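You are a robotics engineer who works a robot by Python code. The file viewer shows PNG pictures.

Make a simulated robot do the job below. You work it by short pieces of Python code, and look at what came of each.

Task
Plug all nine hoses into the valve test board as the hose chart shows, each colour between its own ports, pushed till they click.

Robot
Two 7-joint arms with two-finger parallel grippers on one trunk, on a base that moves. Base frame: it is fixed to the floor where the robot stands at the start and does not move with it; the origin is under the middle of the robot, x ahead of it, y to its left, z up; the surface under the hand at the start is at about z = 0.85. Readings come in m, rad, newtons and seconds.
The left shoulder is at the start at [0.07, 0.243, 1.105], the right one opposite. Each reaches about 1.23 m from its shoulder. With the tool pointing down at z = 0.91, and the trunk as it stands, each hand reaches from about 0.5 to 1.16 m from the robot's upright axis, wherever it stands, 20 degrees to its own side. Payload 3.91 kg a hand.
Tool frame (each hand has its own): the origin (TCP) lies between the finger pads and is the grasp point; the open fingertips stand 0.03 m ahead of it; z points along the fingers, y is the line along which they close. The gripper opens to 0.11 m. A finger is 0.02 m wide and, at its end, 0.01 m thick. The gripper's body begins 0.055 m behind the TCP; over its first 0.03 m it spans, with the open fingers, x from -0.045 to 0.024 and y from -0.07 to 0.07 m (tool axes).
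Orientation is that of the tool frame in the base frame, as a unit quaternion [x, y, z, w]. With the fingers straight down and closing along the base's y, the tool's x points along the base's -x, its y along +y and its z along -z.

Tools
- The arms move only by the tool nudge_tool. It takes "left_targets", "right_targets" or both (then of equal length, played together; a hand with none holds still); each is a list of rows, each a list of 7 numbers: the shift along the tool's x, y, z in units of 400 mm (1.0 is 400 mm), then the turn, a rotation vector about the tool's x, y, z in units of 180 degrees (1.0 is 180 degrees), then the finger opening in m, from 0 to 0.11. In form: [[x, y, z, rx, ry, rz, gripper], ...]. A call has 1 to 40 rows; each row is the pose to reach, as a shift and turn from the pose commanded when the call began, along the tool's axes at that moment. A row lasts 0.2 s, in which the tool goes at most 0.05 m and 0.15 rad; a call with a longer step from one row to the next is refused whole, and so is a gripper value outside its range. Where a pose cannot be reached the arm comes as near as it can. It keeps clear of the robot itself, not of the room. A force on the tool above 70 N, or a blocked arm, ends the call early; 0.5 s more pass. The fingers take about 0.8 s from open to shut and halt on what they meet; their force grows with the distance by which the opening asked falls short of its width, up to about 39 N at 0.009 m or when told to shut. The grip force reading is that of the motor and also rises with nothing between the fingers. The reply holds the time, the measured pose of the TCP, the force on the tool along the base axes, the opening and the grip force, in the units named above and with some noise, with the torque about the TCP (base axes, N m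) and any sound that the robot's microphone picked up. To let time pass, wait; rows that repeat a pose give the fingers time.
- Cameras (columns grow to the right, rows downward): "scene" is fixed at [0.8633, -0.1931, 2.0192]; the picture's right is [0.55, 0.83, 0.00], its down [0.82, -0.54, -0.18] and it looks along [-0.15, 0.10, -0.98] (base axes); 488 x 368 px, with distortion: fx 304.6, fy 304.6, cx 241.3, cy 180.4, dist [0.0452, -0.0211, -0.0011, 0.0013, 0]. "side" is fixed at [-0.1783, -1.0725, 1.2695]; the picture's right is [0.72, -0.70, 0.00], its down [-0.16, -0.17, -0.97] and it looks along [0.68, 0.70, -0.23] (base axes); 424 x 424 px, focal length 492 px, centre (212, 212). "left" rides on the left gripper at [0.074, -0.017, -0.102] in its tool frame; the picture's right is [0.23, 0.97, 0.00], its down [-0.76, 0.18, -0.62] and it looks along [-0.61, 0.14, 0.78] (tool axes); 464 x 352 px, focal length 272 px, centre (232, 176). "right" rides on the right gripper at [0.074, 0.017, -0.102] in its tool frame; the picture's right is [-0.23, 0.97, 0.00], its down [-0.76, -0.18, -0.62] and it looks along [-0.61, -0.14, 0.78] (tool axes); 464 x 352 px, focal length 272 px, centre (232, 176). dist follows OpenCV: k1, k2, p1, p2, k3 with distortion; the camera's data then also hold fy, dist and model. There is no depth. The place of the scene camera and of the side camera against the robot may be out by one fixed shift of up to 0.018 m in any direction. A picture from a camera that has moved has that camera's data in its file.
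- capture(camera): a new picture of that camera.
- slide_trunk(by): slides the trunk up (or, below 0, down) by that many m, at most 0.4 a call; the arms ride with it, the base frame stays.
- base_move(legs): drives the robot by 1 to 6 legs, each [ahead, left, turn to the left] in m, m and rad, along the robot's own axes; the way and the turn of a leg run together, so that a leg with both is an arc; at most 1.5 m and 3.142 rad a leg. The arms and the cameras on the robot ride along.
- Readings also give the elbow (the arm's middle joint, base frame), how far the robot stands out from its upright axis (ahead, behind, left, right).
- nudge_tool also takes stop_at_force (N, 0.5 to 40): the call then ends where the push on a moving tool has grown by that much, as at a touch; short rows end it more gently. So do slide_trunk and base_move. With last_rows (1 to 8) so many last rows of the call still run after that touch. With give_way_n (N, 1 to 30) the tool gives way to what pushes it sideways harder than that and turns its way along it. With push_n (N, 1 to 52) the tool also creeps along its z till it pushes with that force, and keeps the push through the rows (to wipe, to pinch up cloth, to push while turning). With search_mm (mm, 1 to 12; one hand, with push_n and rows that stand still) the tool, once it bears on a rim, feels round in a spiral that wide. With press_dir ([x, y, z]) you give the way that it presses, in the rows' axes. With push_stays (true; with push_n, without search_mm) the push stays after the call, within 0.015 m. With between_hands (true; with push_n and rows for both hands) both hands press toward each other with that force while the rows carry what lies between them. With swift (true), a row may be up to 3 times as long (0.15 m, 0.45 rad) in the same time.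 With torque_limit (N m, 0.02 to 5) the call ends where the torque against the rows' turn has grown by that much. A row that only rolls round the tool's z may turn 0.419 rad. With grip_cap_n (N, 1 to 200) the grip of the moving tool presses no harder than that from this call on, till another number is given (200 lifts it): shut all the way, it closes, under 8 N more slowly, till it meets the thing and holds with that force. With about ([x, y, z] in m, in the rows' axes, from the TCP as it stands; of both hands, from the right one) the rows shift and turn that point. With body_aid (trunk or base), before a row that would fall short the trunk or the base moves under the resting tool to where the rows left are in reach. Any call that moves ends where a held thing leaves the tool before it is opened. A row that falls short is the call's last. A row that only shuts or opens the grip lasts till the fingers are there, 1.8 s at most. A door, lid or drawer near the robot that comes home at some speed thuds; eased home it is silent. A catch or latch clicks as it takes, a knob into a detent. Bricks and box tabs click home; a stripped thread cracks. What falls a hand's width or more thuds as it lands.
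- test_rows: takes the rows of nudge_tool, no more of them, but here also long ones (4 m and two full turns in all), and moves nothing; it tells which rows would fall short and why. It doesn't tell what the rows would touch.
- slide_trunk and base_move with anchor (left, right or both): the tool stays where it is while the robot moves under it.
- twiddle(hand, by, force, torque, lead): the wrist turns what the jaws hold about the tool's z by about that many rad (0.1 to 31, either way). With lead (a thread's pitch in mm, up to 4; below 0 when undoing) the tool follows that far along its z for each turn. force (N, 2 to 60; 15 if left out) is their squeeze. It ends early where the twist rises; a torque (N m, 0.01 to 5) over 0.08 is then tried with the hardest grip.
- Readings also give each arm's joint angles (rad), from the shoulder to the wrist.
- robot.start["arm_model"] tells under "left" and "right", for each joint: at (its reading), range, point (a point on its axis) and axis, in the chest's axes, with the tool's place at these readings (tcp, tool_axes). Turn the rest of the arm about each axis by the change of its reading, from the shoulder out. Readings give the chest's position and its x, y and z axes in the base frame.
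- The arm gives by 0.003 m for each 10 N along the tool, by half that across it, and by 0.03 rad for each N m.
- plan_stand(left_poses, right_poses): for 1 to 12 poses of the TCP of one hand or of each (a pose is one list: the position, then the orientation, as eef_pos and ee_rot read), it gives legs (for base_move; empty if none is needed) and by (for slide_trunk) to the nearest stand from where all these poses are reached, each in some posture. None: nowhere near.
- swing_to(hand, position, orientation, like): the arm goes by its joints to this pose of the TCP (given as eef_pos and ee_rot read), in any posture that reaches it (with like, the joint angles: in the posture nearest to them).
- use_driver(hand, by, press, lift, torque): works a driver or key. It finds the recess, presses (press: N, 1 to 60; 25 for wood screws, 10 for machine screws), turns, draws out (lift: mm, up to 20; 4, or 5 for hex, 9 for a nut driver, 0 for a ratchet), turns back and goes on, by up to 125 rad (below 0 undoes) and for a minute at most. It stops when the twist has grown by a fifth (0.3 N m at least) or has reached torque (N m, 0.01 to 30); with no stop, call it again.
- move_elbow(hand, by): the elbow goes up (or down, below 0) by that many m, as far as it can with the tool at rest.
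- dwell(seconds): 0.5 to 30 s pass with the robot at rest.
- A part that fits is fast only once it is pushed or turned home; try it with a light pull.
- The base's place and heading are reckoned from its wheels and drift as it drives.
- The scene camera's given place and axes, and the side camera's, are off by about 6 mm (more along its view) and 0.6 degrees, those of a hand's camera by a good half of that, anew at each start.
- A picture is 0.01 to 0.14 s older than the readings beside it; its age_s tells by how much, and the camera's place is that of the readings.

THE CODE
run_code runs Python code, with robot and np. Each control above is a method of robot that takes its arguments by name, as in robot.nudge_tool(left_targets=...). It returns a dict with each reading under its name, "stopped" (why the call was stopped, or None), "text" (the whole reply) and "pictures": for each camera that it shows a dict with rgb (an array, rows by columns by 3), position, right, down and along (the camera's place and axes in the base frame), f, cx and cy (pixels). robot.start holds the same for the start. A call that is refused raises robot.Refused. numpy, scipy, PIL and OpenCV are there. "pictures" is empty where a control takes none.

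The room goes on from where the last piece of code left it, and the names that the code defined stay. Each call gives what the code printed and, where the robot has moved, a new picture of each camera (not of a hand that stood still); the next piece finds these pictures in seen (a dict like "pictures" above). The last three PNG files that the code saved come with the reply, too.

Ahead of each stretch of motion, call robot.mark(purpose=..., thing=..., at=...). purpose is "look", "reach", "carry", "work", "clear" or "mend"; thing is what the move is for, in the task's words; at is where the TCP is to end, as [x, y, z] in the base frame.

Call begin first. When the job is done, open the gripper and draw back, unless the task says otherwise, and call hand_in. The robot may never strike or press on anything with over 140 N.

Request:
begin()

```text
The code runs in /workdir/runs/start0.
t: 0.0
left_eef_pos: [0.7115, 0.2054, 1.2062]
left_ee_rot: [-0.001, 1.0, 0.001, 0.0]
left_ft_force: [-0.2, 0.3, 0.3]
left_moment: [0.01, -0.06, 0.04]
left_gripper_width: 0.1097
left_gripper_force: 0.1
left_joint angles: [1.719, 0.77, -1.182, 1.819, -1.333, 2.011, -2.018]
left_elbow: [0.4759, 0.5966, 1.1794]
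right_eef_pos: [0.5324, -0.4304, 1.1329]
right_ee_rot: [0.0, 1.0, 0.001, -0.001]
right_ft_force: [-1.1, 0.0, 0.5]
right_moment: [0.0, 0.01, -0.01]
right_gripper_width: 0.1099
right_gripper_force: 0.0
right_joint angles: [-0.049, 2.028, 0.302, 2.203, -1.066, 1.482, -2.45]
right_elbow: [0.119, -0.7222, 1.3515]
trunk travel left (down, up): [-0.55, 0.39]
robot x, y, heading: [0.001, 0.002, 0.003]
stands out: [0.773, 0.27, 0.687, 0.824]
chest position: [0.0087, -0.0017, 1.104]
chest axes: [[1.0, 0.0, -0.0075], [0.0, 1.0, 0.0014], [0.0075, -0.0014, 1.0]]
at 0 s; pictures: scene, right, left, side
```

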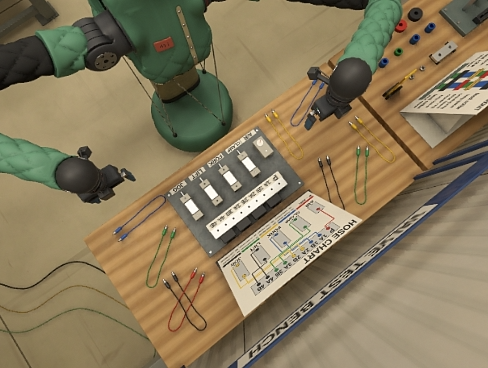

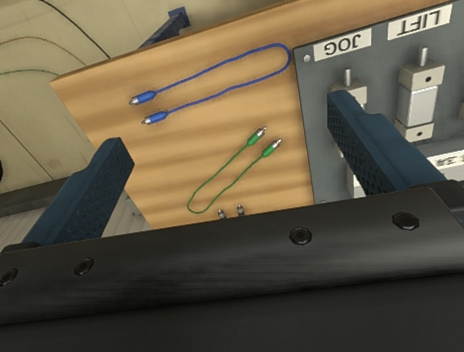

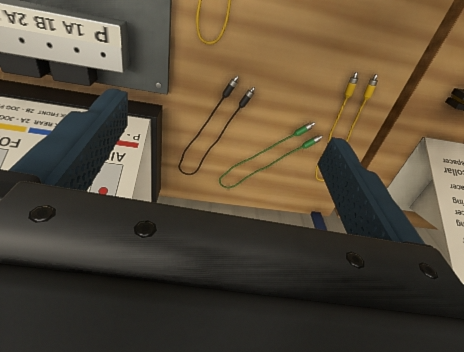

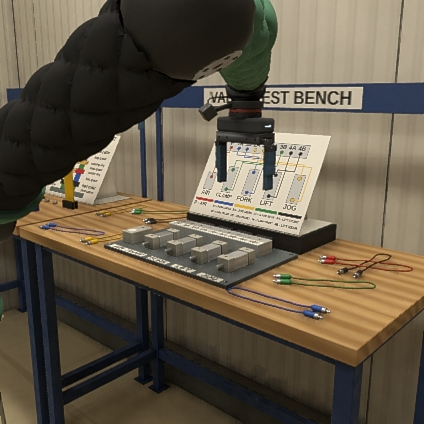

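```python
from PIL import Image
import cv2, os
print(robot.start.keys())
P=robot.start['pictures']
for k,v in P.items():
    print(k,{a:(b if a!='rgb' else b.shape) for a,b in v.items()})
def up(img,box=None,s=4,name='a.png'):
    im=Image.fromarray(img)
    if box: im=im.crop(box)
    im=im.resize((int(im.width*s),int(im.height*s)),Image.BICUBIC)
    im.save(name); return im
up(P['scene']['rgb'],(70,60,420,368),4,'a.png')
up(P['side']['rgb'],(170,120,350,260),7,'b.png')
im=up(P['scene']['rgb'],(200,170,380,330),7,'c.png').rotate(-146,Image.BICUBIC,expand=True); im.save('c.png')
print(robot.start['arm_model'])
```

```text
dict_keys(['stopped', 'text', 't', 'left_eef_pos', 'left_ee_rot', 'left_ft_force', 'left_moment', 'left_gripper_width', 'left_gripper_force', 'left_joint angles', 'left_elbow', 'right_eef_pos', 'right_ee_rot', 'right_ft_force', 'right_moment', 'right_gripper_width', 'right_gripper_force', 'right_joint angles', 'right_elbow', 'trunk travel left (down, up)', 'robot x, y, heading', 'stands out', 'chest position', 'chest axes', 'pictures', 'arm_model'])
scene {'position': array([ 0.8633, -0.1931,  2.0192]), 'right': array([0.5514, 0.8343, 0.    ]), 'down': array([ 0.8213, -0.5428, -0.1755]), 'along': array([-0.1464,  0.0968, -0.9845]), 'f': 304.6, 'cx': 241.3, 'cy': 180.4, 'fy': 304.6, 'dist': array([ 0.0452, -0.0211, -0.0011,  0.0013,  0.    ]), 'model': 'radial', 'age_s': 0.032, 'rgb': (368, 488, 3)}
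right {'position': array([ 0.4581, -0.4134,  1.2344]), 'right': array([0.2272, 0.9738, 0.0015]), 'down': array([ 0.7613, -0.1786,  0.6233]), 'along': array([ 0.6072, -0.1405, -0.782 ]), 'f': 271.6, 'cx': 232.0, 'cy': 176.0, 'age_s': 0.044, 'rgb': (352, 464, 3)}
left {'position': array([0.6371, 0.1876, 1.3081]), 'right': array([-0.229 ,  0.9735,  0.0017]), 'down': array([0.7623, 0.1783, 0.6222]), 'along': array([ 0.6054,  0.1438, -0.7828]), 'f': 271.6, 'cx': 232.0, 'cy': 176.0, 'age_s': 0.033, 'rgb': (352, 464, 3)}
side {'position': array([-0.1783, -1.0725,  1.2695]), 'right': array([ 0.7175, -0.6965,  0.    ]), 'down': array([-0.1627, -0.1676, -0.9723]), 'along': array([ 0.6772,  0.6977, -0.2336]), 'f': 491.6, 'cx': 212.0, 'cy': 212.0, 'age_s': 0.025, 'rgb': (424, 424, 3)}
{'left': {'at': [1.7188, 0.77004, -1.18229, 1.81951, -1.33326, 2.01149, -2.01778], 'range': [[-1.15192, 2.96706], [-0.40143, 2.56563], [-2.56563, 2.56563], [0.03491, 2.51327], [-2.86234, 2.86234], [-2.00713, 2.00713], [-3.00197, 3.00197]], 'point': [[0.0617, 0.1574, 0.001], [0.0617, 0.244, 0.0009], [0.1768, 0.357, 0.0187], [0.4667, 0.596, 0.0781], [0.5591, 0.4848, 0.1556], [0.69, 0.2083, 0.3026], [0.6908, 0.2082, 0.2476]], 'axis': [[0.0, -1.0, 0.0014], [-0.1548, 0.0014, 0.9879], [-0.7092, -0.6963, -0.1101], [0.4038, -0.2732, -0.8731], [-0.3856, 0.8147, -0.4332], [0.9014, 0.4329, 0.0119], [-0.0139, 0.0016, 0.9999]], 'slides': [False, False, False, False, False, False, False], 'tcp': [0.6926, 0.208, 0.1126], 'tool_axes': [[-0.9999, -0.0008, -0.0139], [-0.0008, 1.0, -0.0016], [0.0139, -0.0016, -0.9999]]}, 'right': {'at': [-0.04904, 2.02807, 0.30194, 2.20243, -1.06587, 1.48266, -2.45062], 'range': [[-1.15192, 2.96706], [-0.40143, 2.56563], [-2.56563, 2.56563], [0.03491, 2.51327], [-2.86234, 2.86234], [-2.00713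, 2.00713], [-3.00197, 3.00197]], 'point': [[0.0617, -0.1543, 0.0014], [0.0617, -0.241, 0.0015], [0.0647, -0.3864, 0.0733], [0.1075, -0.721, 0.2492], [0.2518, -0.6434, 0.2549], [0.5125, -0.4276, 0.2284], [0.5133, -0.4277, 0.1734]], 'axis': [[0.0, -1.0, 0.0014], [-0.9991, 0.0001, 0.0415], [0.0183, -0.8966, 0.4424], [-0.2615, 0.4228, 0.8677], [0.768, 0.6357, -0.0782], [-0.6382, 0.7698, -0.01], [0.014, -0.0014, -0.9999]], 'slides': [False, False, False, False, False, False, False], 'tcp': [0.5152, -0.4279, 0.0384], 'tool_axes': [[-0.9999, -0.0013, -0.014], [-0.0013, 1.0, -0.0014], [0.014, -0.0014, -0.9999]]}}
at 0 s; pictures: a.png, b.png, c.png
```

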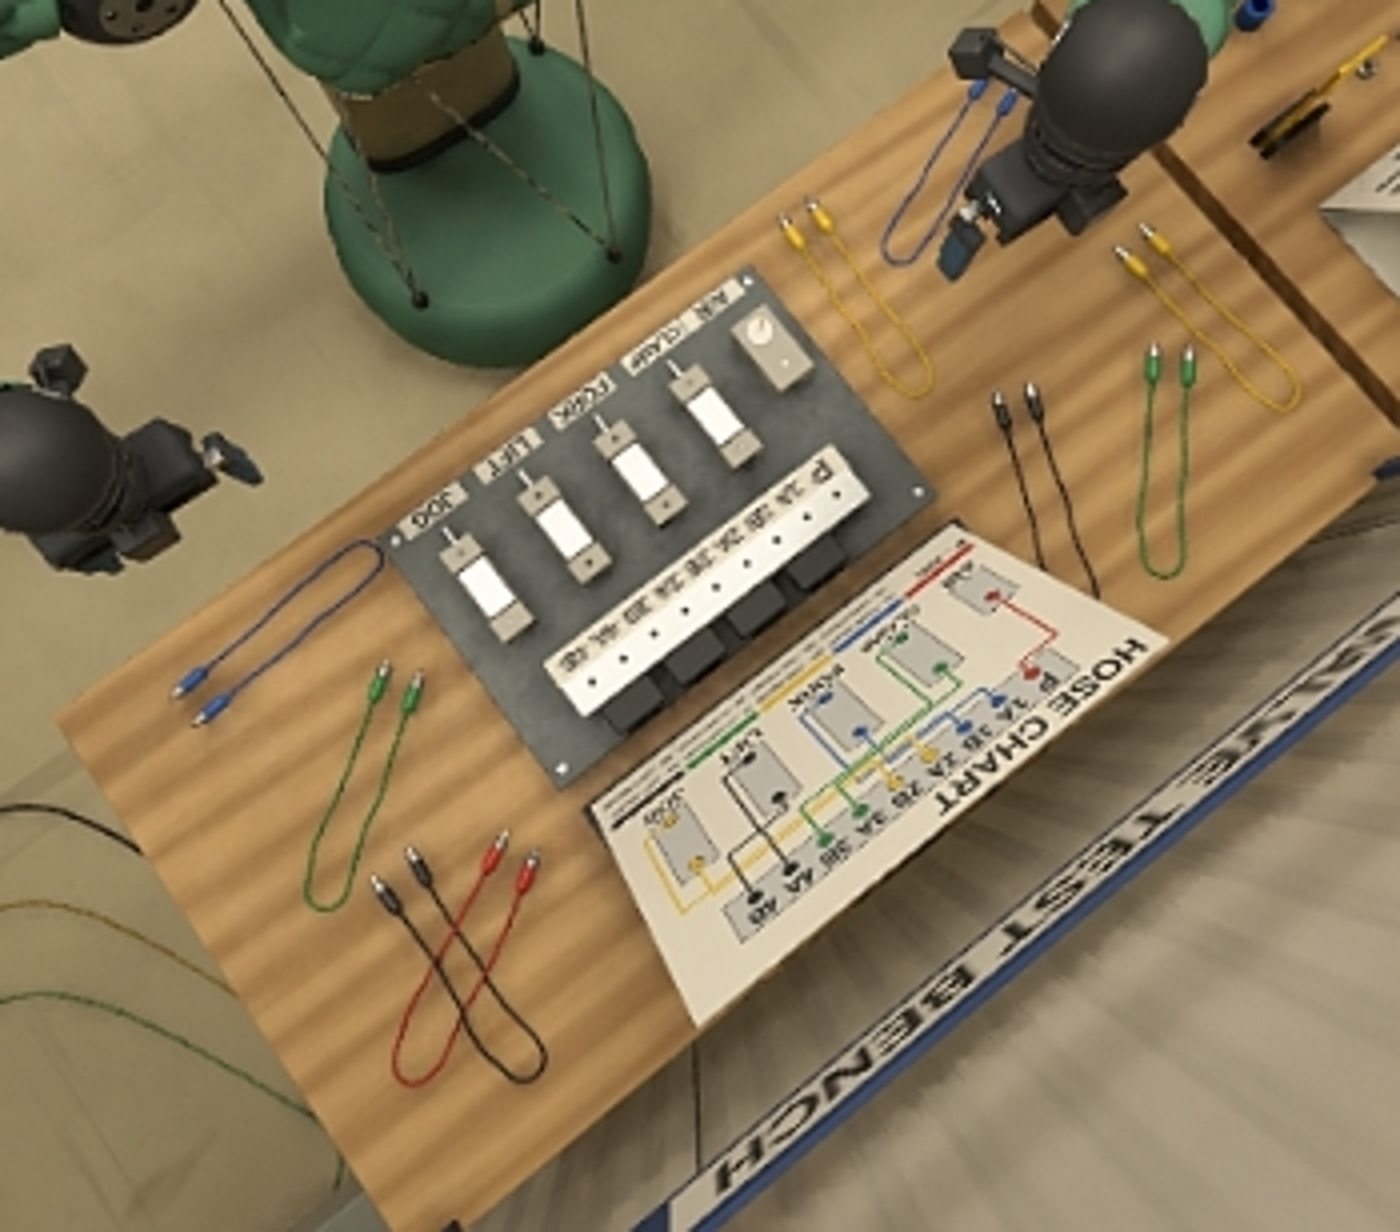

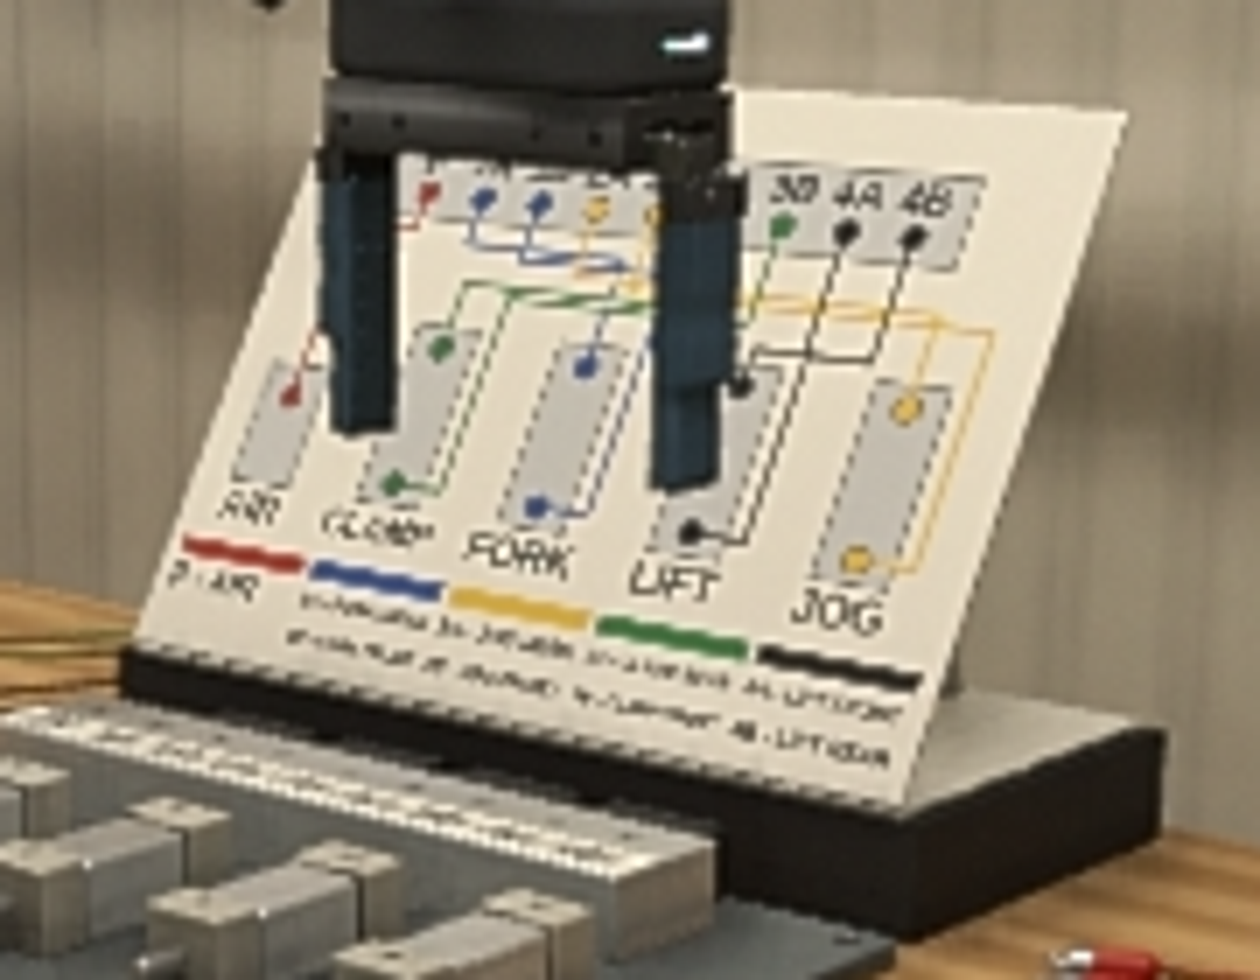

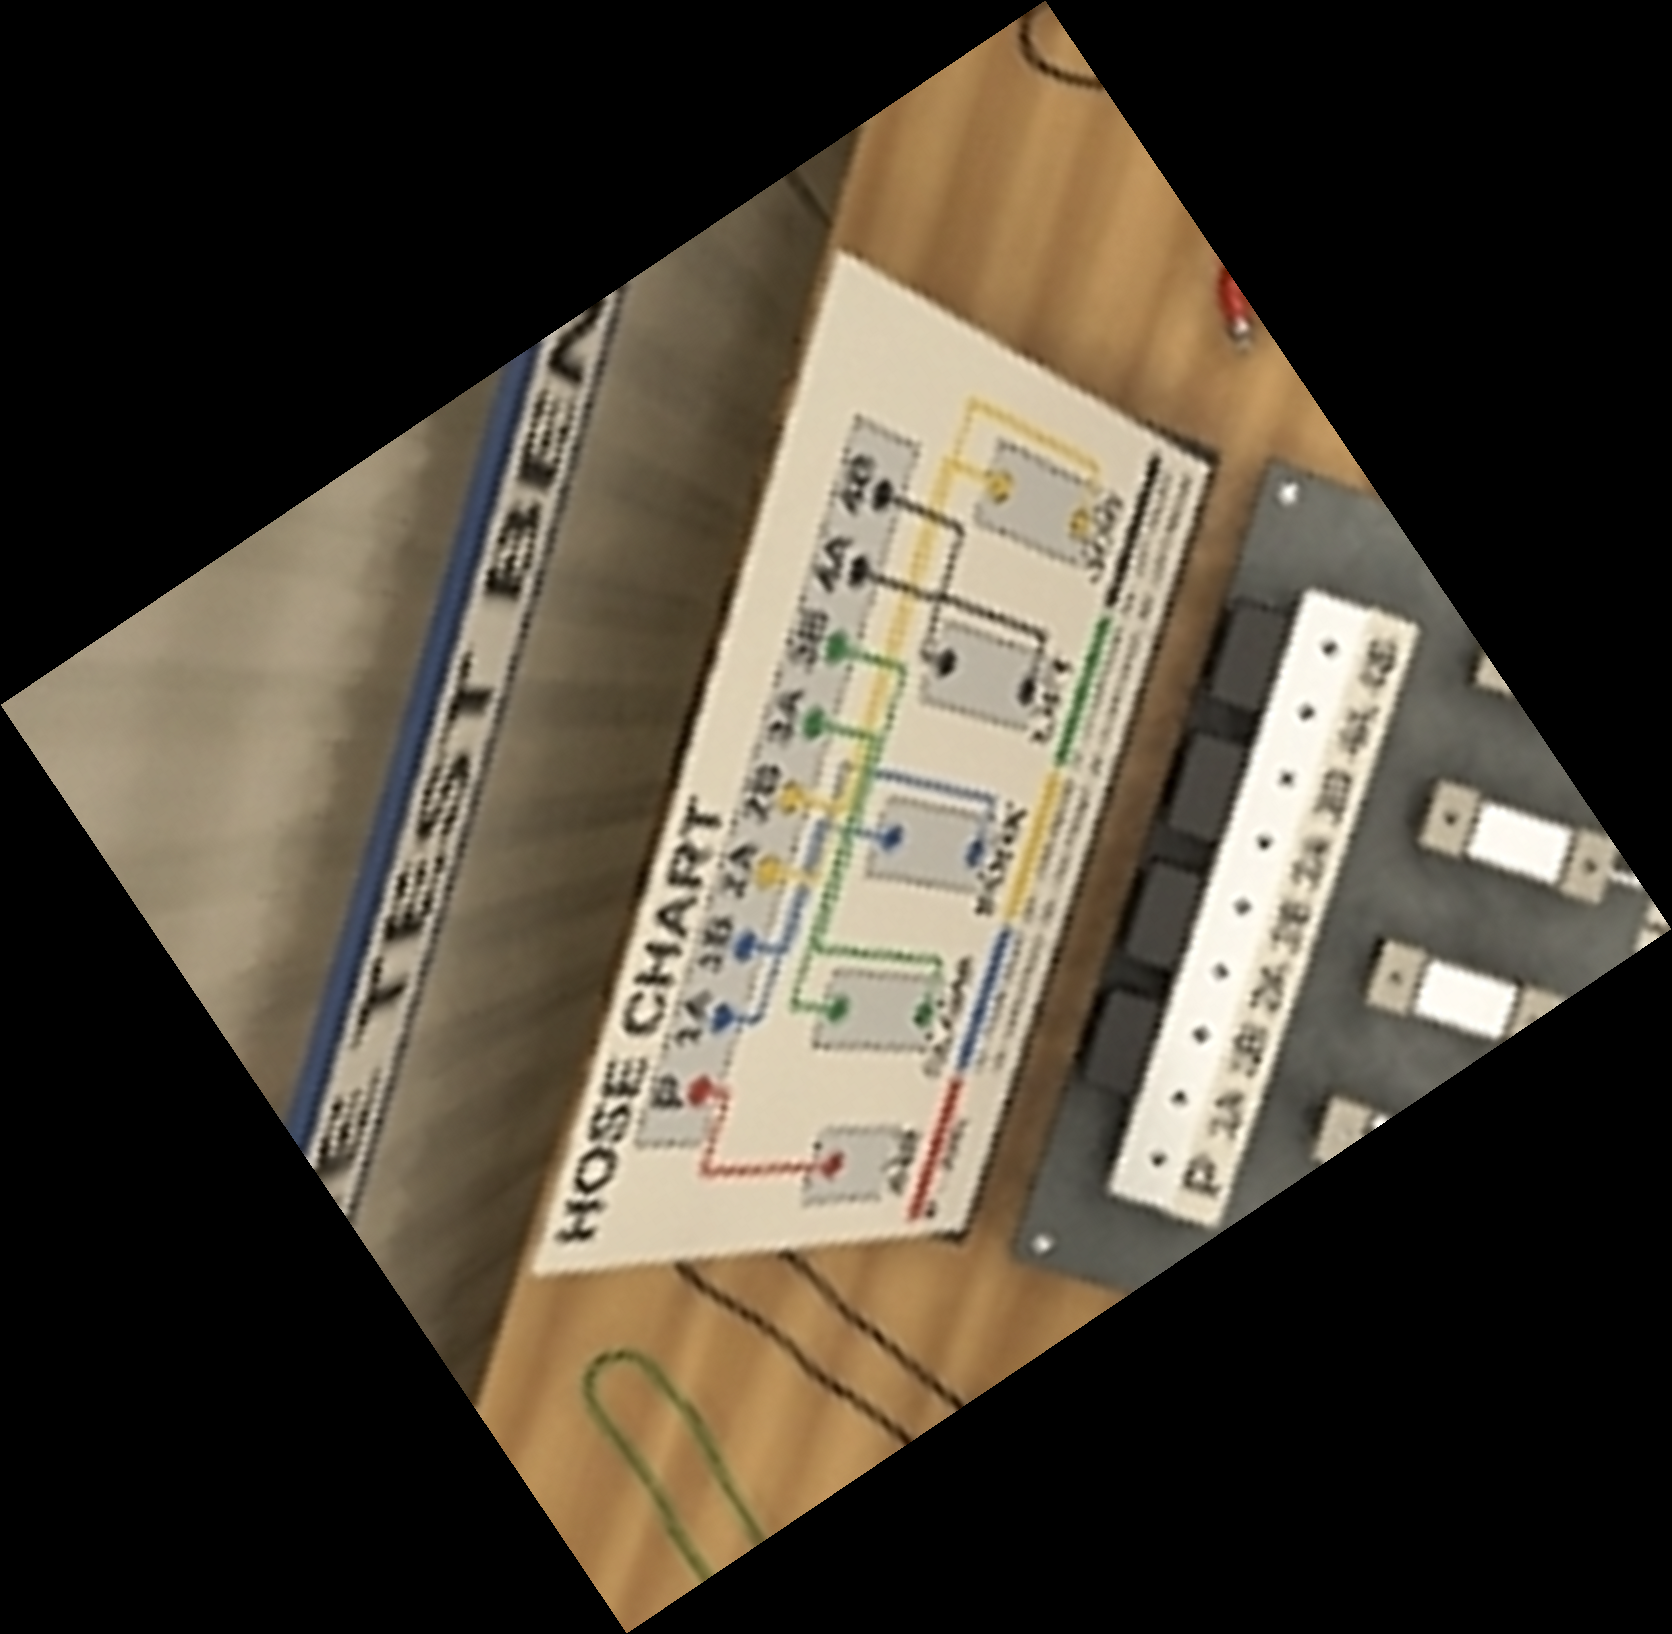

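```python
from scipy.spatial.transform import Rotation as Rot, Slerp
def getpic(cam,n=1):
    acc=None
    for i in range(n):
        r=robot.capture(camera=cam)
        p=r['pictures'][cam]
        acc=p['rgb'].astype(float) if acc is None else acc+p['rgb']
    p=dict(p); p['rgb']=np.clip(acc/n+0.5,0,255).astype(np.uint8); p['rgbf']=acc/n
    p['r']=r
    return p
def Kof(p): return np.array([[p['f'],0,p['cx']],[0,p.get('fy',p['f']),p['cy']],[0,0,1.]])
def Rc(p): return np.array([p['right'],p['down'],p['along']]).T
def proj(p,X):
    X=np.asarray(X,float); c=(X-p['position'])@Rc(p)
    x=c[...,0]/c[...,2]; y=c[...,1]/c[...,2]
    if 'dist' in p:
        k1,k2,p1,p2,k3=p['dist']; r2=x*x+y*y; f=1+k1*r2+k2*r2**2+k3*r2**3
        x,y=x*f+2*p1*x*y+p2*(r2+2*x*x), y*f+p1*(r2+2*y*y)+2*p2*x*y
    return np.stack([p['f']*x+p['cx'],p.get('fy',p['f'])*y+p['cy']],-1)
def ray(p,uv):
    uv=np.asarray(uv,float).reshape(-1,1,2)
    n=cv2.undistortPoints(uv,Kof(p),np.array(p.get('dist',np.zeros(5)))).reshape(-1,2)
    d=np.c_[n,np.ones(len(n))]@Rc(p).T
    return d/np.linalg.norm(d,axis=1,keepdims=True)
def onz(p,uv,z):
    d=ray(p,uv); t=(z-p['position'][2])/d[:,2]
    o=p['position']+d*t[:,None]
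    return o[0] if len(o)==1 else o
def tri(pl):
    A=np.zeros((3,3));b=np.zeros(3)
    for p,uv in pl:
        d=ray(p,uv)[0];M=np.eye(3)-np.outer(d,d);A+=M;b+=M@p['position']
    X=np.linalg.solve(A,b)
    return X,[np.round(proj(p,X)-np.array(uv),2) for p,uv in pl]
from PIL import ImageDraw
def ortho(p,xr,yr,z,res=0.001,name='a.png',grid=0.05):
    xs=np.arange(xr[1],xr[0],-res); ys=np.arange(yr[1],yr[0],-res)
    X,Y=np.meshgrid(xs,ys,indexing='ij')
    uv=proj(p,np.stack([X,Y,np.full_like(X,z)],-1)).astype(np.float32)
    o=cv2.remap(p['rgb'],uv[...,0]-0.5*0,uv[...,1]-0.5*0,cv2.INTER_CUBIC)
    im=Image.fromarray(o)
    if grid:
        d=ImageDraw.Draw(im,'RGBA')
        for x in np.arange(np.ceil(xr[0]/grid)*grid,xr[1],grid):
            v=(xr[1]-x)/res; d.line([(0,v),(im.width,v)],fill=(0,255,255,60)); d.text((2,v),'%.3f'%x,fill=(255,255,255,255))
        for y in np.arange(np.ceil(yr[0]/grid)*grid,yr[1],grid):
            u=(yr[1]-y)/res; d.line([(u,0),(u,im.height)],fill=(0,255,255,60)); d.text((u,2),'%.3f'%y,fill=(255,255,255,255))
    if name: im.save(name)
    return o
S0=getpic('scene',8); D0=getpic('side',8); L0=getpic('left',8); R0=getpic('right',8)
print(S0['r']['text'])
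ortho(S0,(0.4,1.1),(-0.7,0.6),0.85,0.0008,'a.png')
up(L0['rgb'],(0,0,464,260),3.5,'b.png'); up(R0['rgb'],(0,0,464,260),3.5,'c.png')
```

```text
taken
at 0 s; pictures: a.png, b.png, c.png
```

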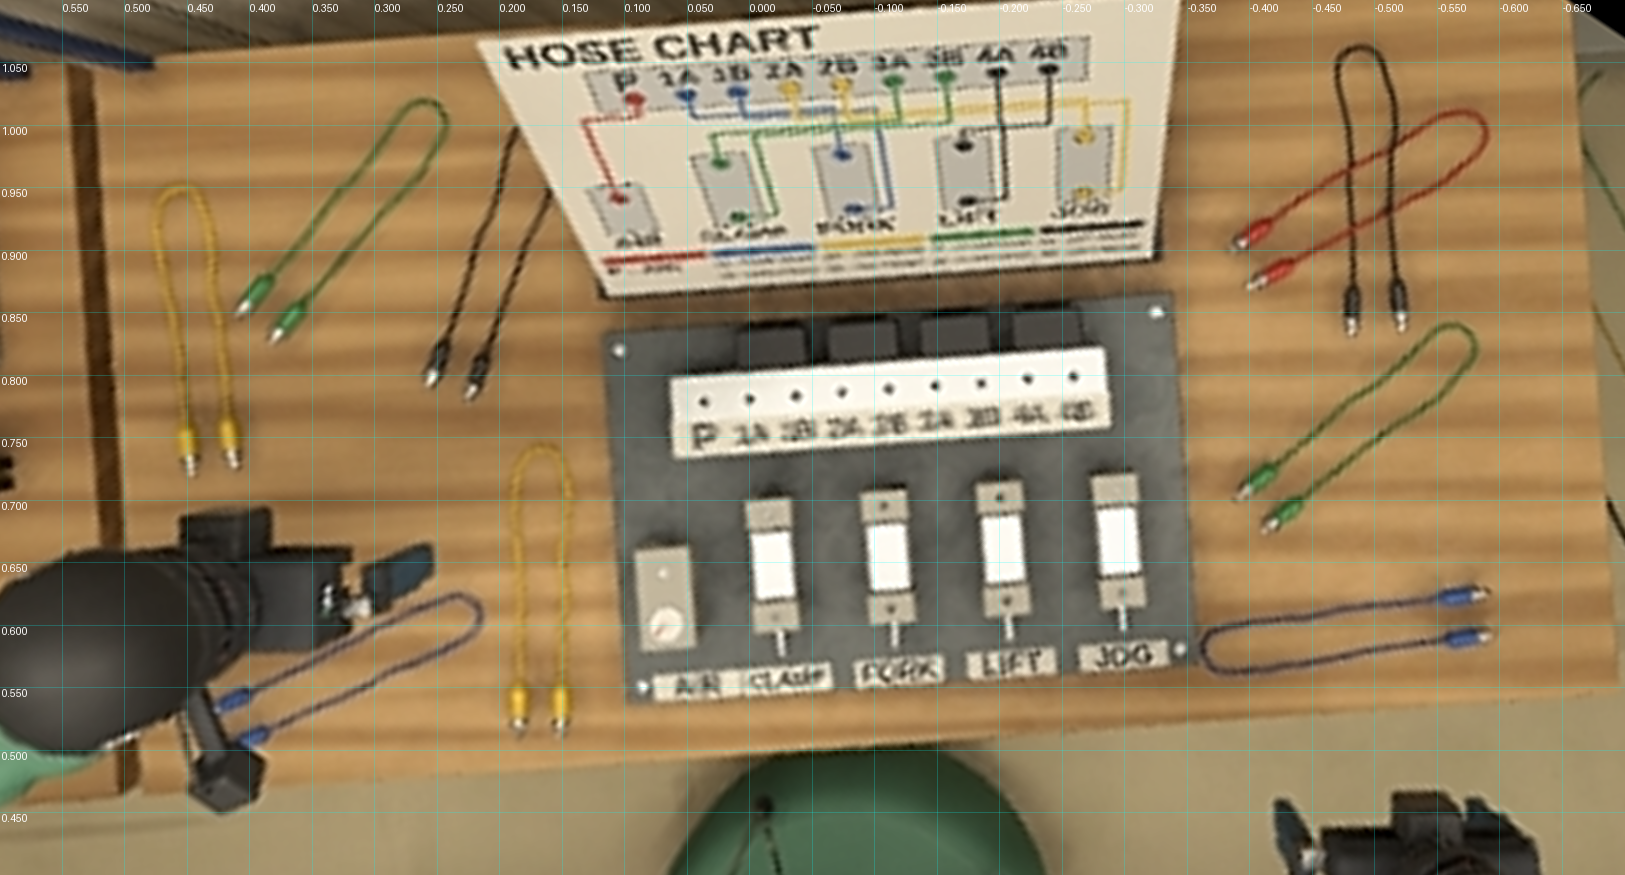

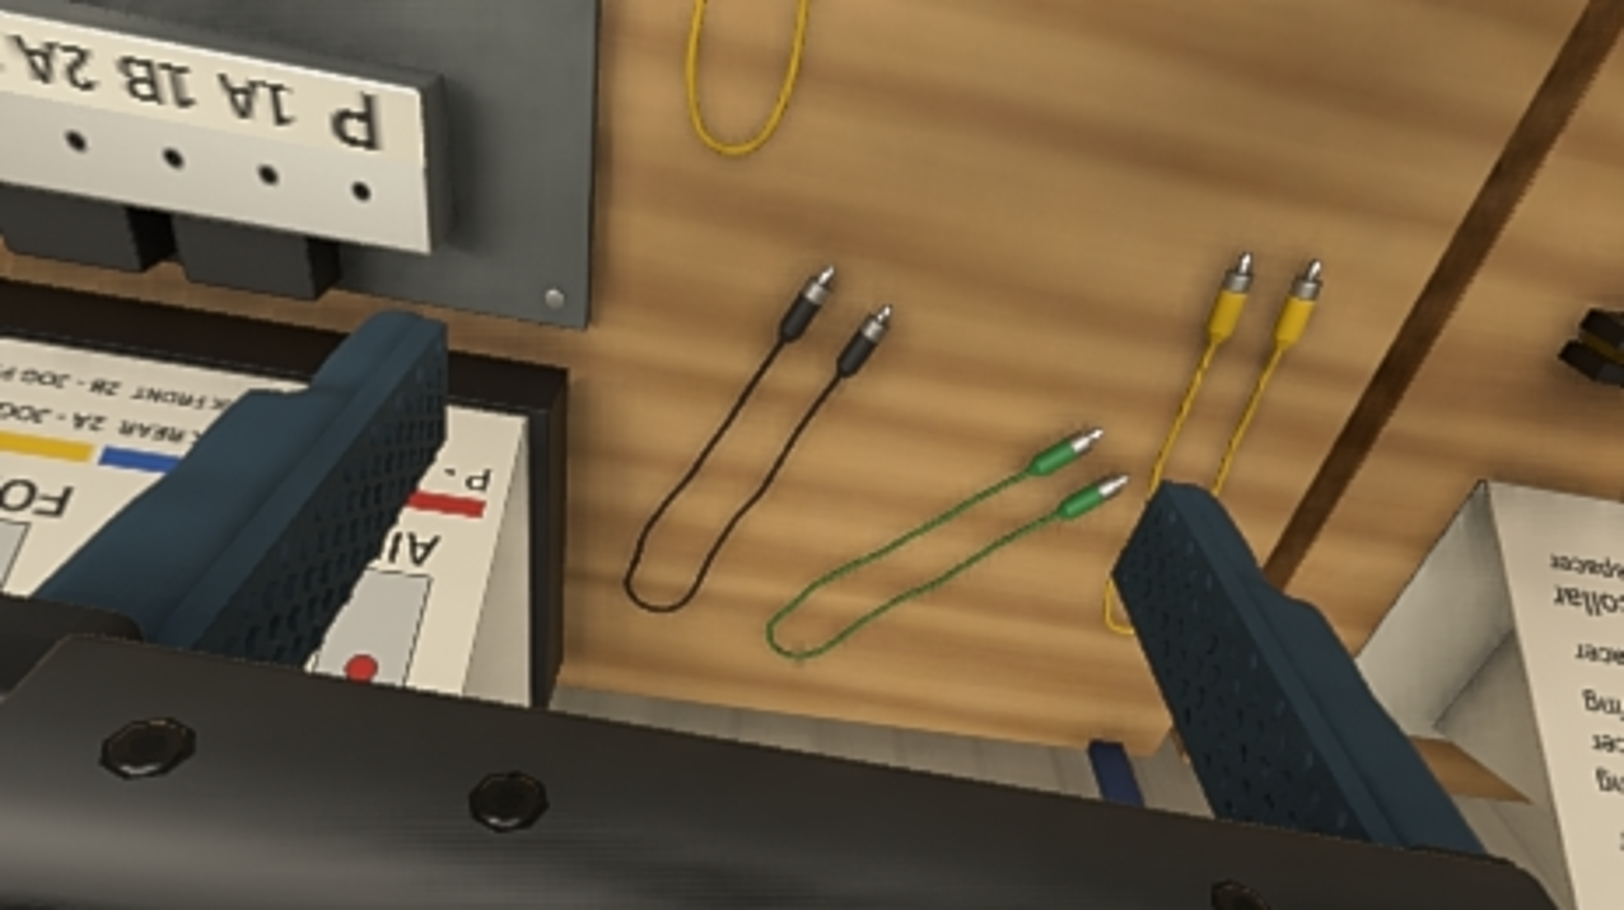

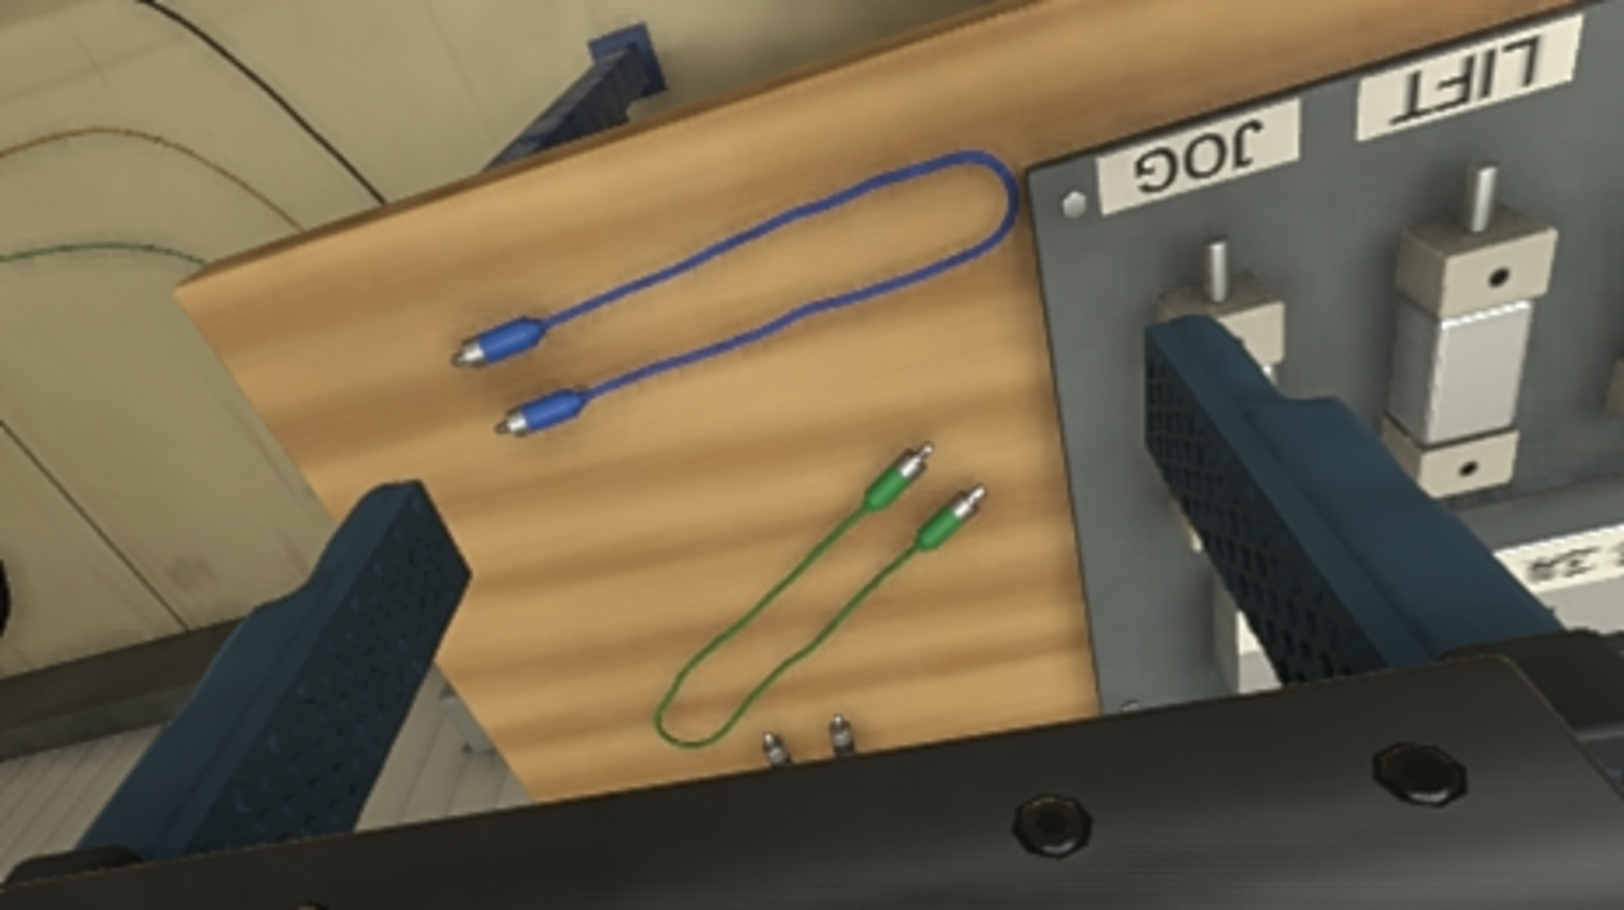

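```python
def upg(p,box,s,name,step=10):
    img=p['rgb'] if isinstance(p,dict) else p
    im=Image.fromarray(img).crop(box); im=im.resize((int(im.width*s),int(im.height*s)),Image.BICUBIC)
    d=ImageDraw.Draw(im,'RGBA')
    if step:
        for u in range((box[0]//step+1)*step,box[2],step):
            x=(u-box[0]+0.5)*s; d.line([(x,0),(x,8)],fill=(0,255,255,255)); d.text((x+2,8),str(u),fill=(0,255,255,255))
        for v in range((box[1]//step+1)*step,box[3],step):
            y=(v-box[1]+0.5)*s; d.line([(0,y),(8,y)],fill=(0,255,255,255)); d.text((10,y-5),str(v),fill=(0,255,255,255))
    if name: im.save(name)
    return im
upg(D0,(0,60,424,380),3.5,'a.png',20)
upg(D0,(90,200,400,330),5,'b.png')
upg(S0,(150,110,380,330),6,'c.png')
```

```text
at 0 s; pictures: a.png, b.png, c.png
```

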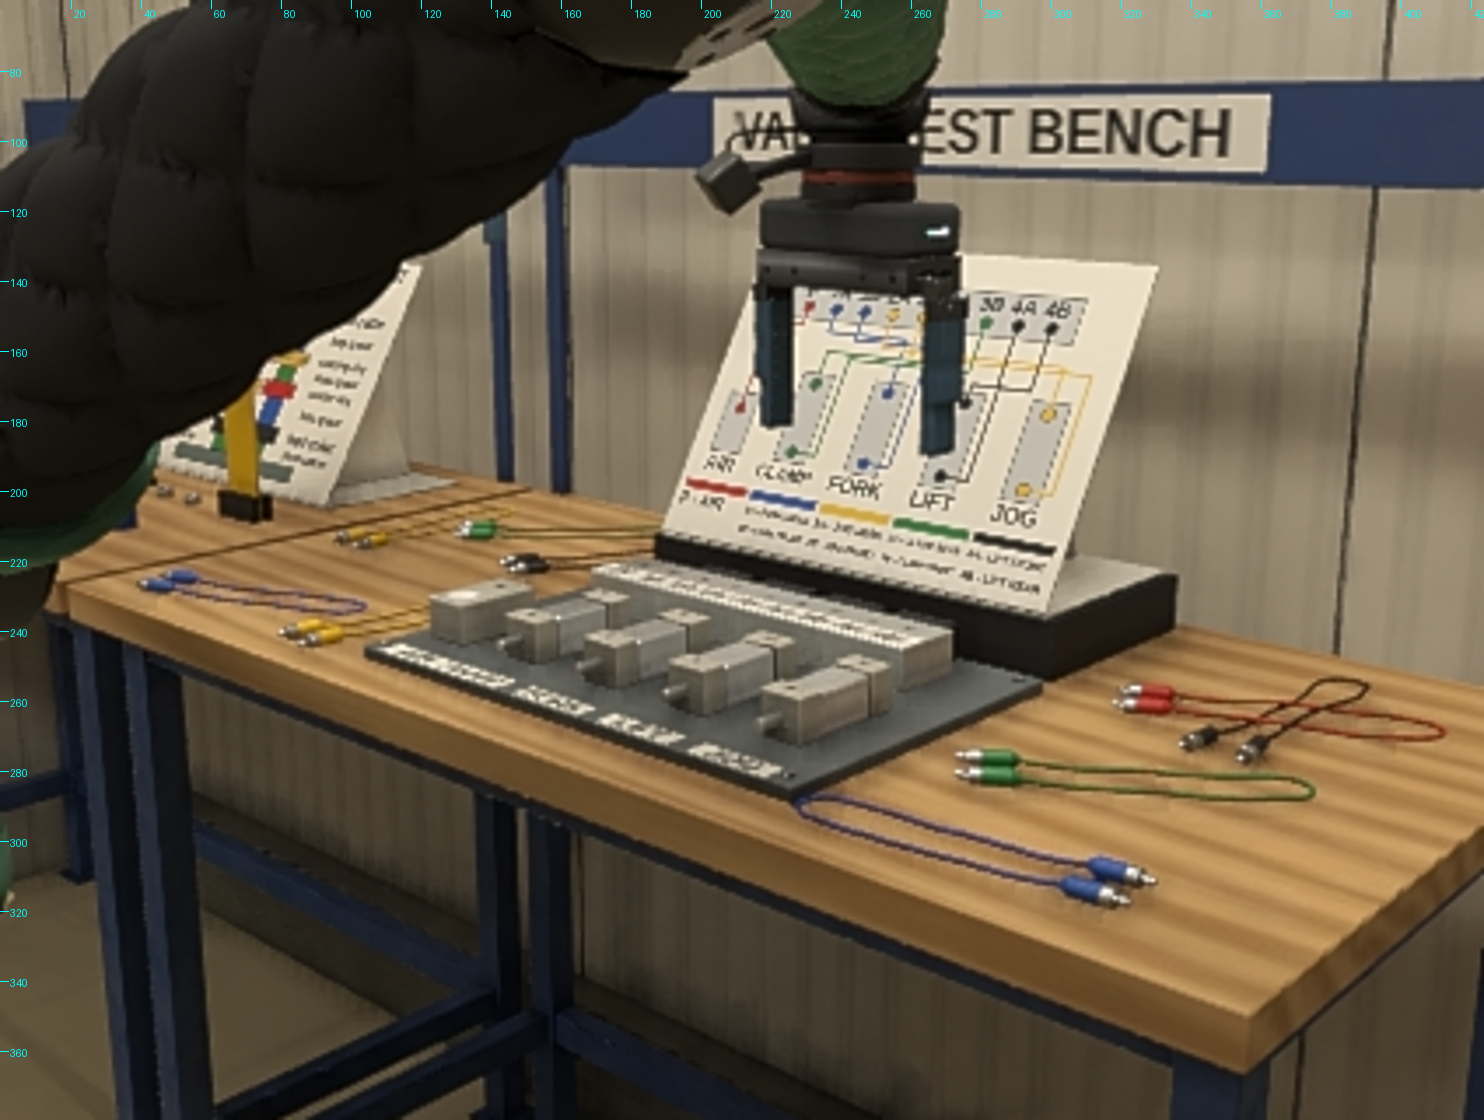

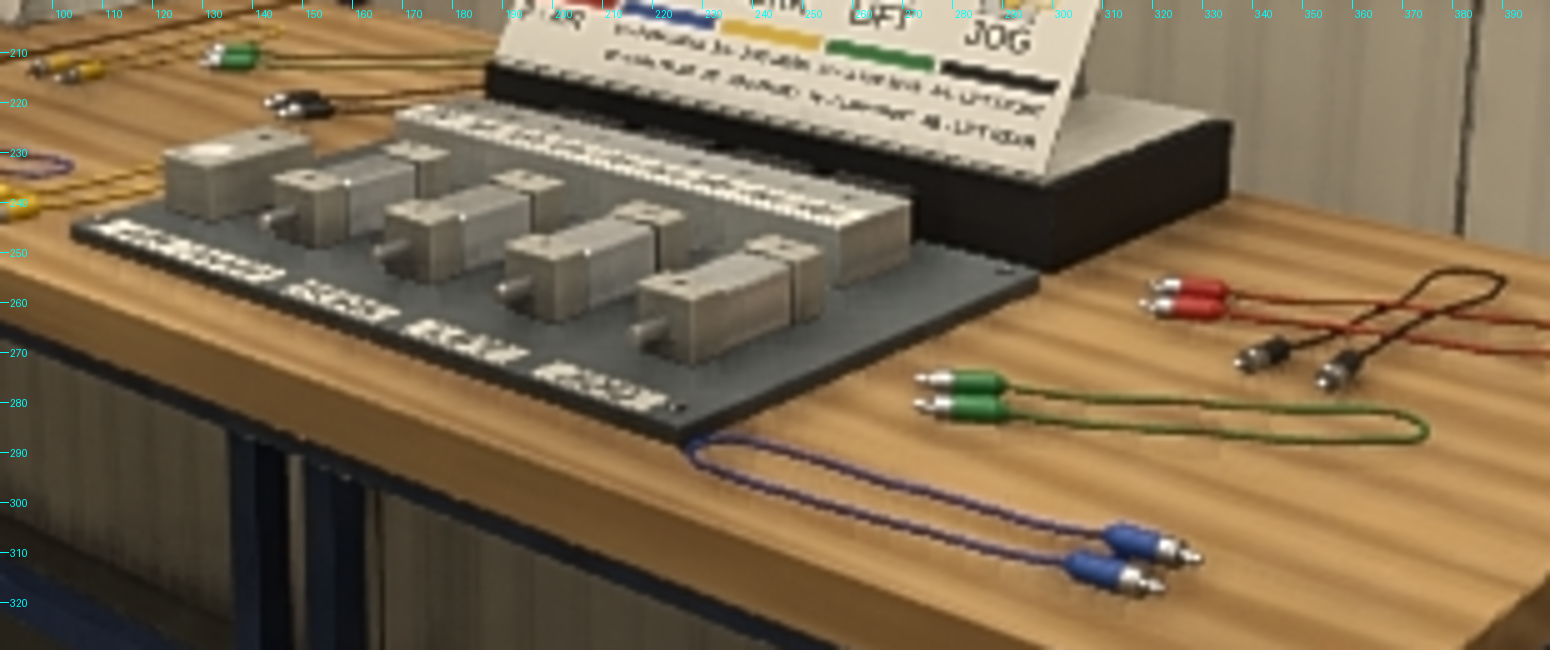

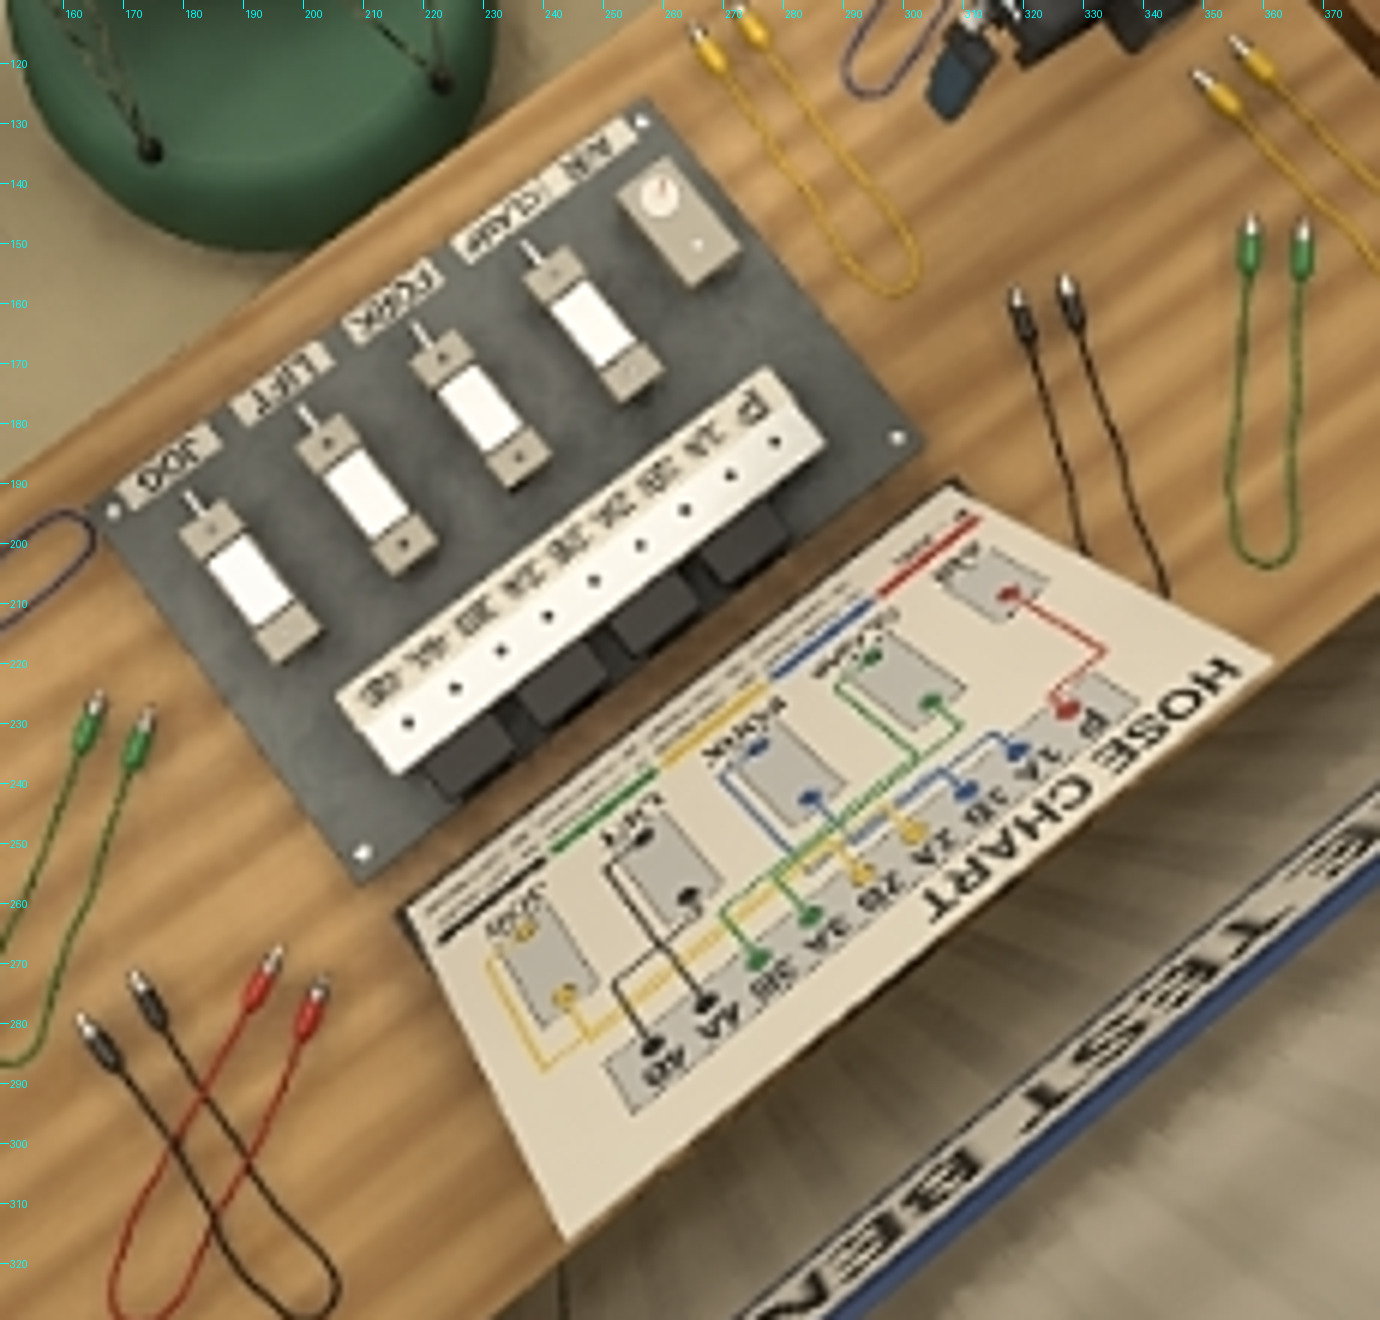

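```python
from scipy.optimize import least_squares
def cv(box,s,d): return {k:np.array([box[0]+v[0]/s,box[1]+v[1]/s]) for k,v in d.items()}
oS=cv((150,110),6,dict(bNL=(641,121),bNR=(114,511),bFR=(363,852),bFL=(897,437),P=(775,441),A1=(730,475),B1=(685,510),A2=(640,545),B2=(594,580),A3=(548,616),B3=(501,651),A4=(455,687),B4=(408,722),
 LF=(328,443),LR=(404,544),FF=(442,358),FR=(519,457),JF=(213,529),AIR=(697,244),CF=(555,274),gR1=(150,708),gR2=(100,692),r1=(324,978),r2=(280,947),kR1=(133,970),kR2=(81,1013),kL1=(1015,287),kL2=(1065,275),gL1=(1252,215),gL2=(1304,217),yF1=(1193,70),yF2=(1232,36),
 cTR=(568,1242),cBR=(408,912),cBL=(948,488),cTL=(1276,660)))
oS.update(cv((70,60),4,dict(tNR=(57,722),bR1=(194,723),bR2=(172,697),yN1=(782,217),yN2=(809,198))))
oD=cv((90,200),5,dict(bNR=(677,407),bFR=(1005,270),bNL=(98,219),JF=(680,282),LF=(543,243),FF=(421,210),AIR=(265,137),CF=(311,178),gR1=(915,378),gR2=(913,405),r1=(1147,285),r2=(1140,303),kR1=(1235,366),kR2=(1317,385),bR1=(1203,558),bR2=(1166,588),kL2=(264,101),kL1=(276,111),gL2=(200,54),gL1=(200,64),yF2=(29,69),yF1=(55,77),cBR=(1043,180)))
oD.update(cv((0,60),3.5,dict(cTR=(1160,266),tNR=(1250,1016),cBL=(663,533),yN2=(279,633),yN1=(296,642))))
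oL=cv((0,0),3.5,dict(P=(361,190),A1=(267,174),B1=(173,157),A2=(77,140),bFL=(554,298),kL1=(832,266),kL2=(889,305),gL1=(1103,430),gL2=(1128,478),yF1=(1247,252),yF2=(1317,260),cBL=(527,417)))
oR=cv((0,0),3.5,dict(bNR=(1073,204),LF=(1498,276),LR=(1467,467),gR2=(931,443),gR1=(984,487),bR2=(452,361),bR1=(496,430),kR1=(838,714),kR2=(768,733),tNR=(174,291)))
cams=[S0,D0,L0,R0];obs=[oS,oD,oL,oR]
names=[k for k in oS if sum(k in o for o in obs)>=2]
X0=np.array([tri([(c,o[k]) for c,o in zip(cams,obs) if k in o])[0] for k in names])
def adj(p,d):
    q=dict(p);R=Rot.from_rotvec(d[3:6]).as_matrix()
    q['position']=p['position']+d[:3]
    Rm=Rc(p);U,_,Vt=np.linalg.svd(Rm);Rm=R@U@Vt
    q['right'],q['down'],q['along']=Rm.T; return q
def res(v):
    sh=v[:3];d=v[3:27].reshape(4,6);X=v[27:].reshape(-1,3);r=[sh/0.01]
    for i,(c,o) in enumerate(zip(cams,obs)):
        dd=d[i].copy()
        if i<2: dd[:3]+=sh
        q=adj(c,dd); s=1 if i<2 else 0.55
        r+= [d[i,:3]/(0.005*s),d[i,3:]/(0.008*s)]
        r+=[(proj(q,X[j])-o[k])/0.5 for j,k in enumerate(names) if k in o]
    tips=[j for j,k in enumerate(names) if k[:2] in('gR','r1','r2','kR','kL','gL','yF','bR','yN')]
    r.append((X[tips,2]-X[tips,2].mean())/0.001)
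    return np.concatenate(r)
sol=least_squares(res,np.r_[np.zeros(27),X0.ravel()],loss='soft_l1')
v=sol.x;print(v[:3].round(4),v[3:27].reshape(4,6).round(4),np.sqrt((sol.fun**2).mean()))
X=dict(zip(names,v[27:].reshape(-1,3)))
for k in names: print(k,X[k].round(4))
dS=v[3:9].copy();dS[:3]+=v[:3];dD=v[9:15].copy();dD[:3]+=v[:3]
Sa=adj(S0,dS);Da=adj(D0,dD)
print(onz(Sa,oS['cTL'],X['cTR'][2]))
```

```text
[-0.0022  0.0043  0.0068] [[ 0.0009 -0.0002  0.0033 -0.0026  0.0041 -0.0099]
 [-0.0015  0.0013 -0.0014 -0.0006 -0.0043 -0.0061]
 [-0.0004 -0.0014  0.0004 -0.0015  0.0011  0.0009]
 [ 0.0006  0.001  -0.0008  0.0018 -0.001   0.0084]] 0.4981201335666881
bNL [0.5498 0.0906 0.8628]
bNR [ 0.5781 -0.3388  0.863 ]
bFR [ 0.8458 -0.3232  0.8632]
bFL [0.8199 0.1055 0.8667]
P [0.78   0.0323 0.8987]
A1 [ 0.782  -0.0036  0.8999]
B1 [ 0.7841 -0.0395  0.8993]
A2 [ 0.7863 -0.0752  0.8992]
LF [ 0.6239 -0.2012  0.8989]
LR [ 0.7038 -0.1961  0.8981]
FF [ 0.6186 -0.1116  0.8981]
JF [ 0.63   -0.2899  0.8986]
AIR [0.6481 0.0644 0.898 ]
CF [ 0.6142 -0.0224  0.898 ]
gR1 [ 0.6952 -0.3839  0.858 ]
gR2 [ 0.6678 -0.4044  0.8577]
r1 [ 0.8938 -0.3824  0.8578]
r2 [ 0.8645 -0.3964  0.8579]
kR1 [ 0.8233 -0.4783  0.857 ]
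kR2 [ 0.8284 -0.5192  0.8573]
kL1 [0.779  0.2296 0.8578]
kL2 [0.7909 0.2608 0.8576]
gL1 [0.8286 0.388  0.8573]
gL2 [0.8508 0.4134 0.8576]
yF1 [0.7278 0.4157 0.8578]
yF2 [0.7239 0.4494 0.8579]
cTR [ 1.0409 -0.304   1.1639]
cBR [ 0.89   -0.3146  0.9025]
cBL [0.8653 0.1032 0.9013]
tNR [ 0.5369 -0.6946  0.8478]
bR1 [ 0.6194 -0.5885  0.8579]
bR2 [ 0.586  -0.5931  0.8578]
yN1 [0.5107 0.1599 0.8574]
yN2 [0.5124 0.1923 0.8576]
[1.01380916 0.11286854 1.16386273]
at 0 s; pictures: none, as the robot has not moved
```

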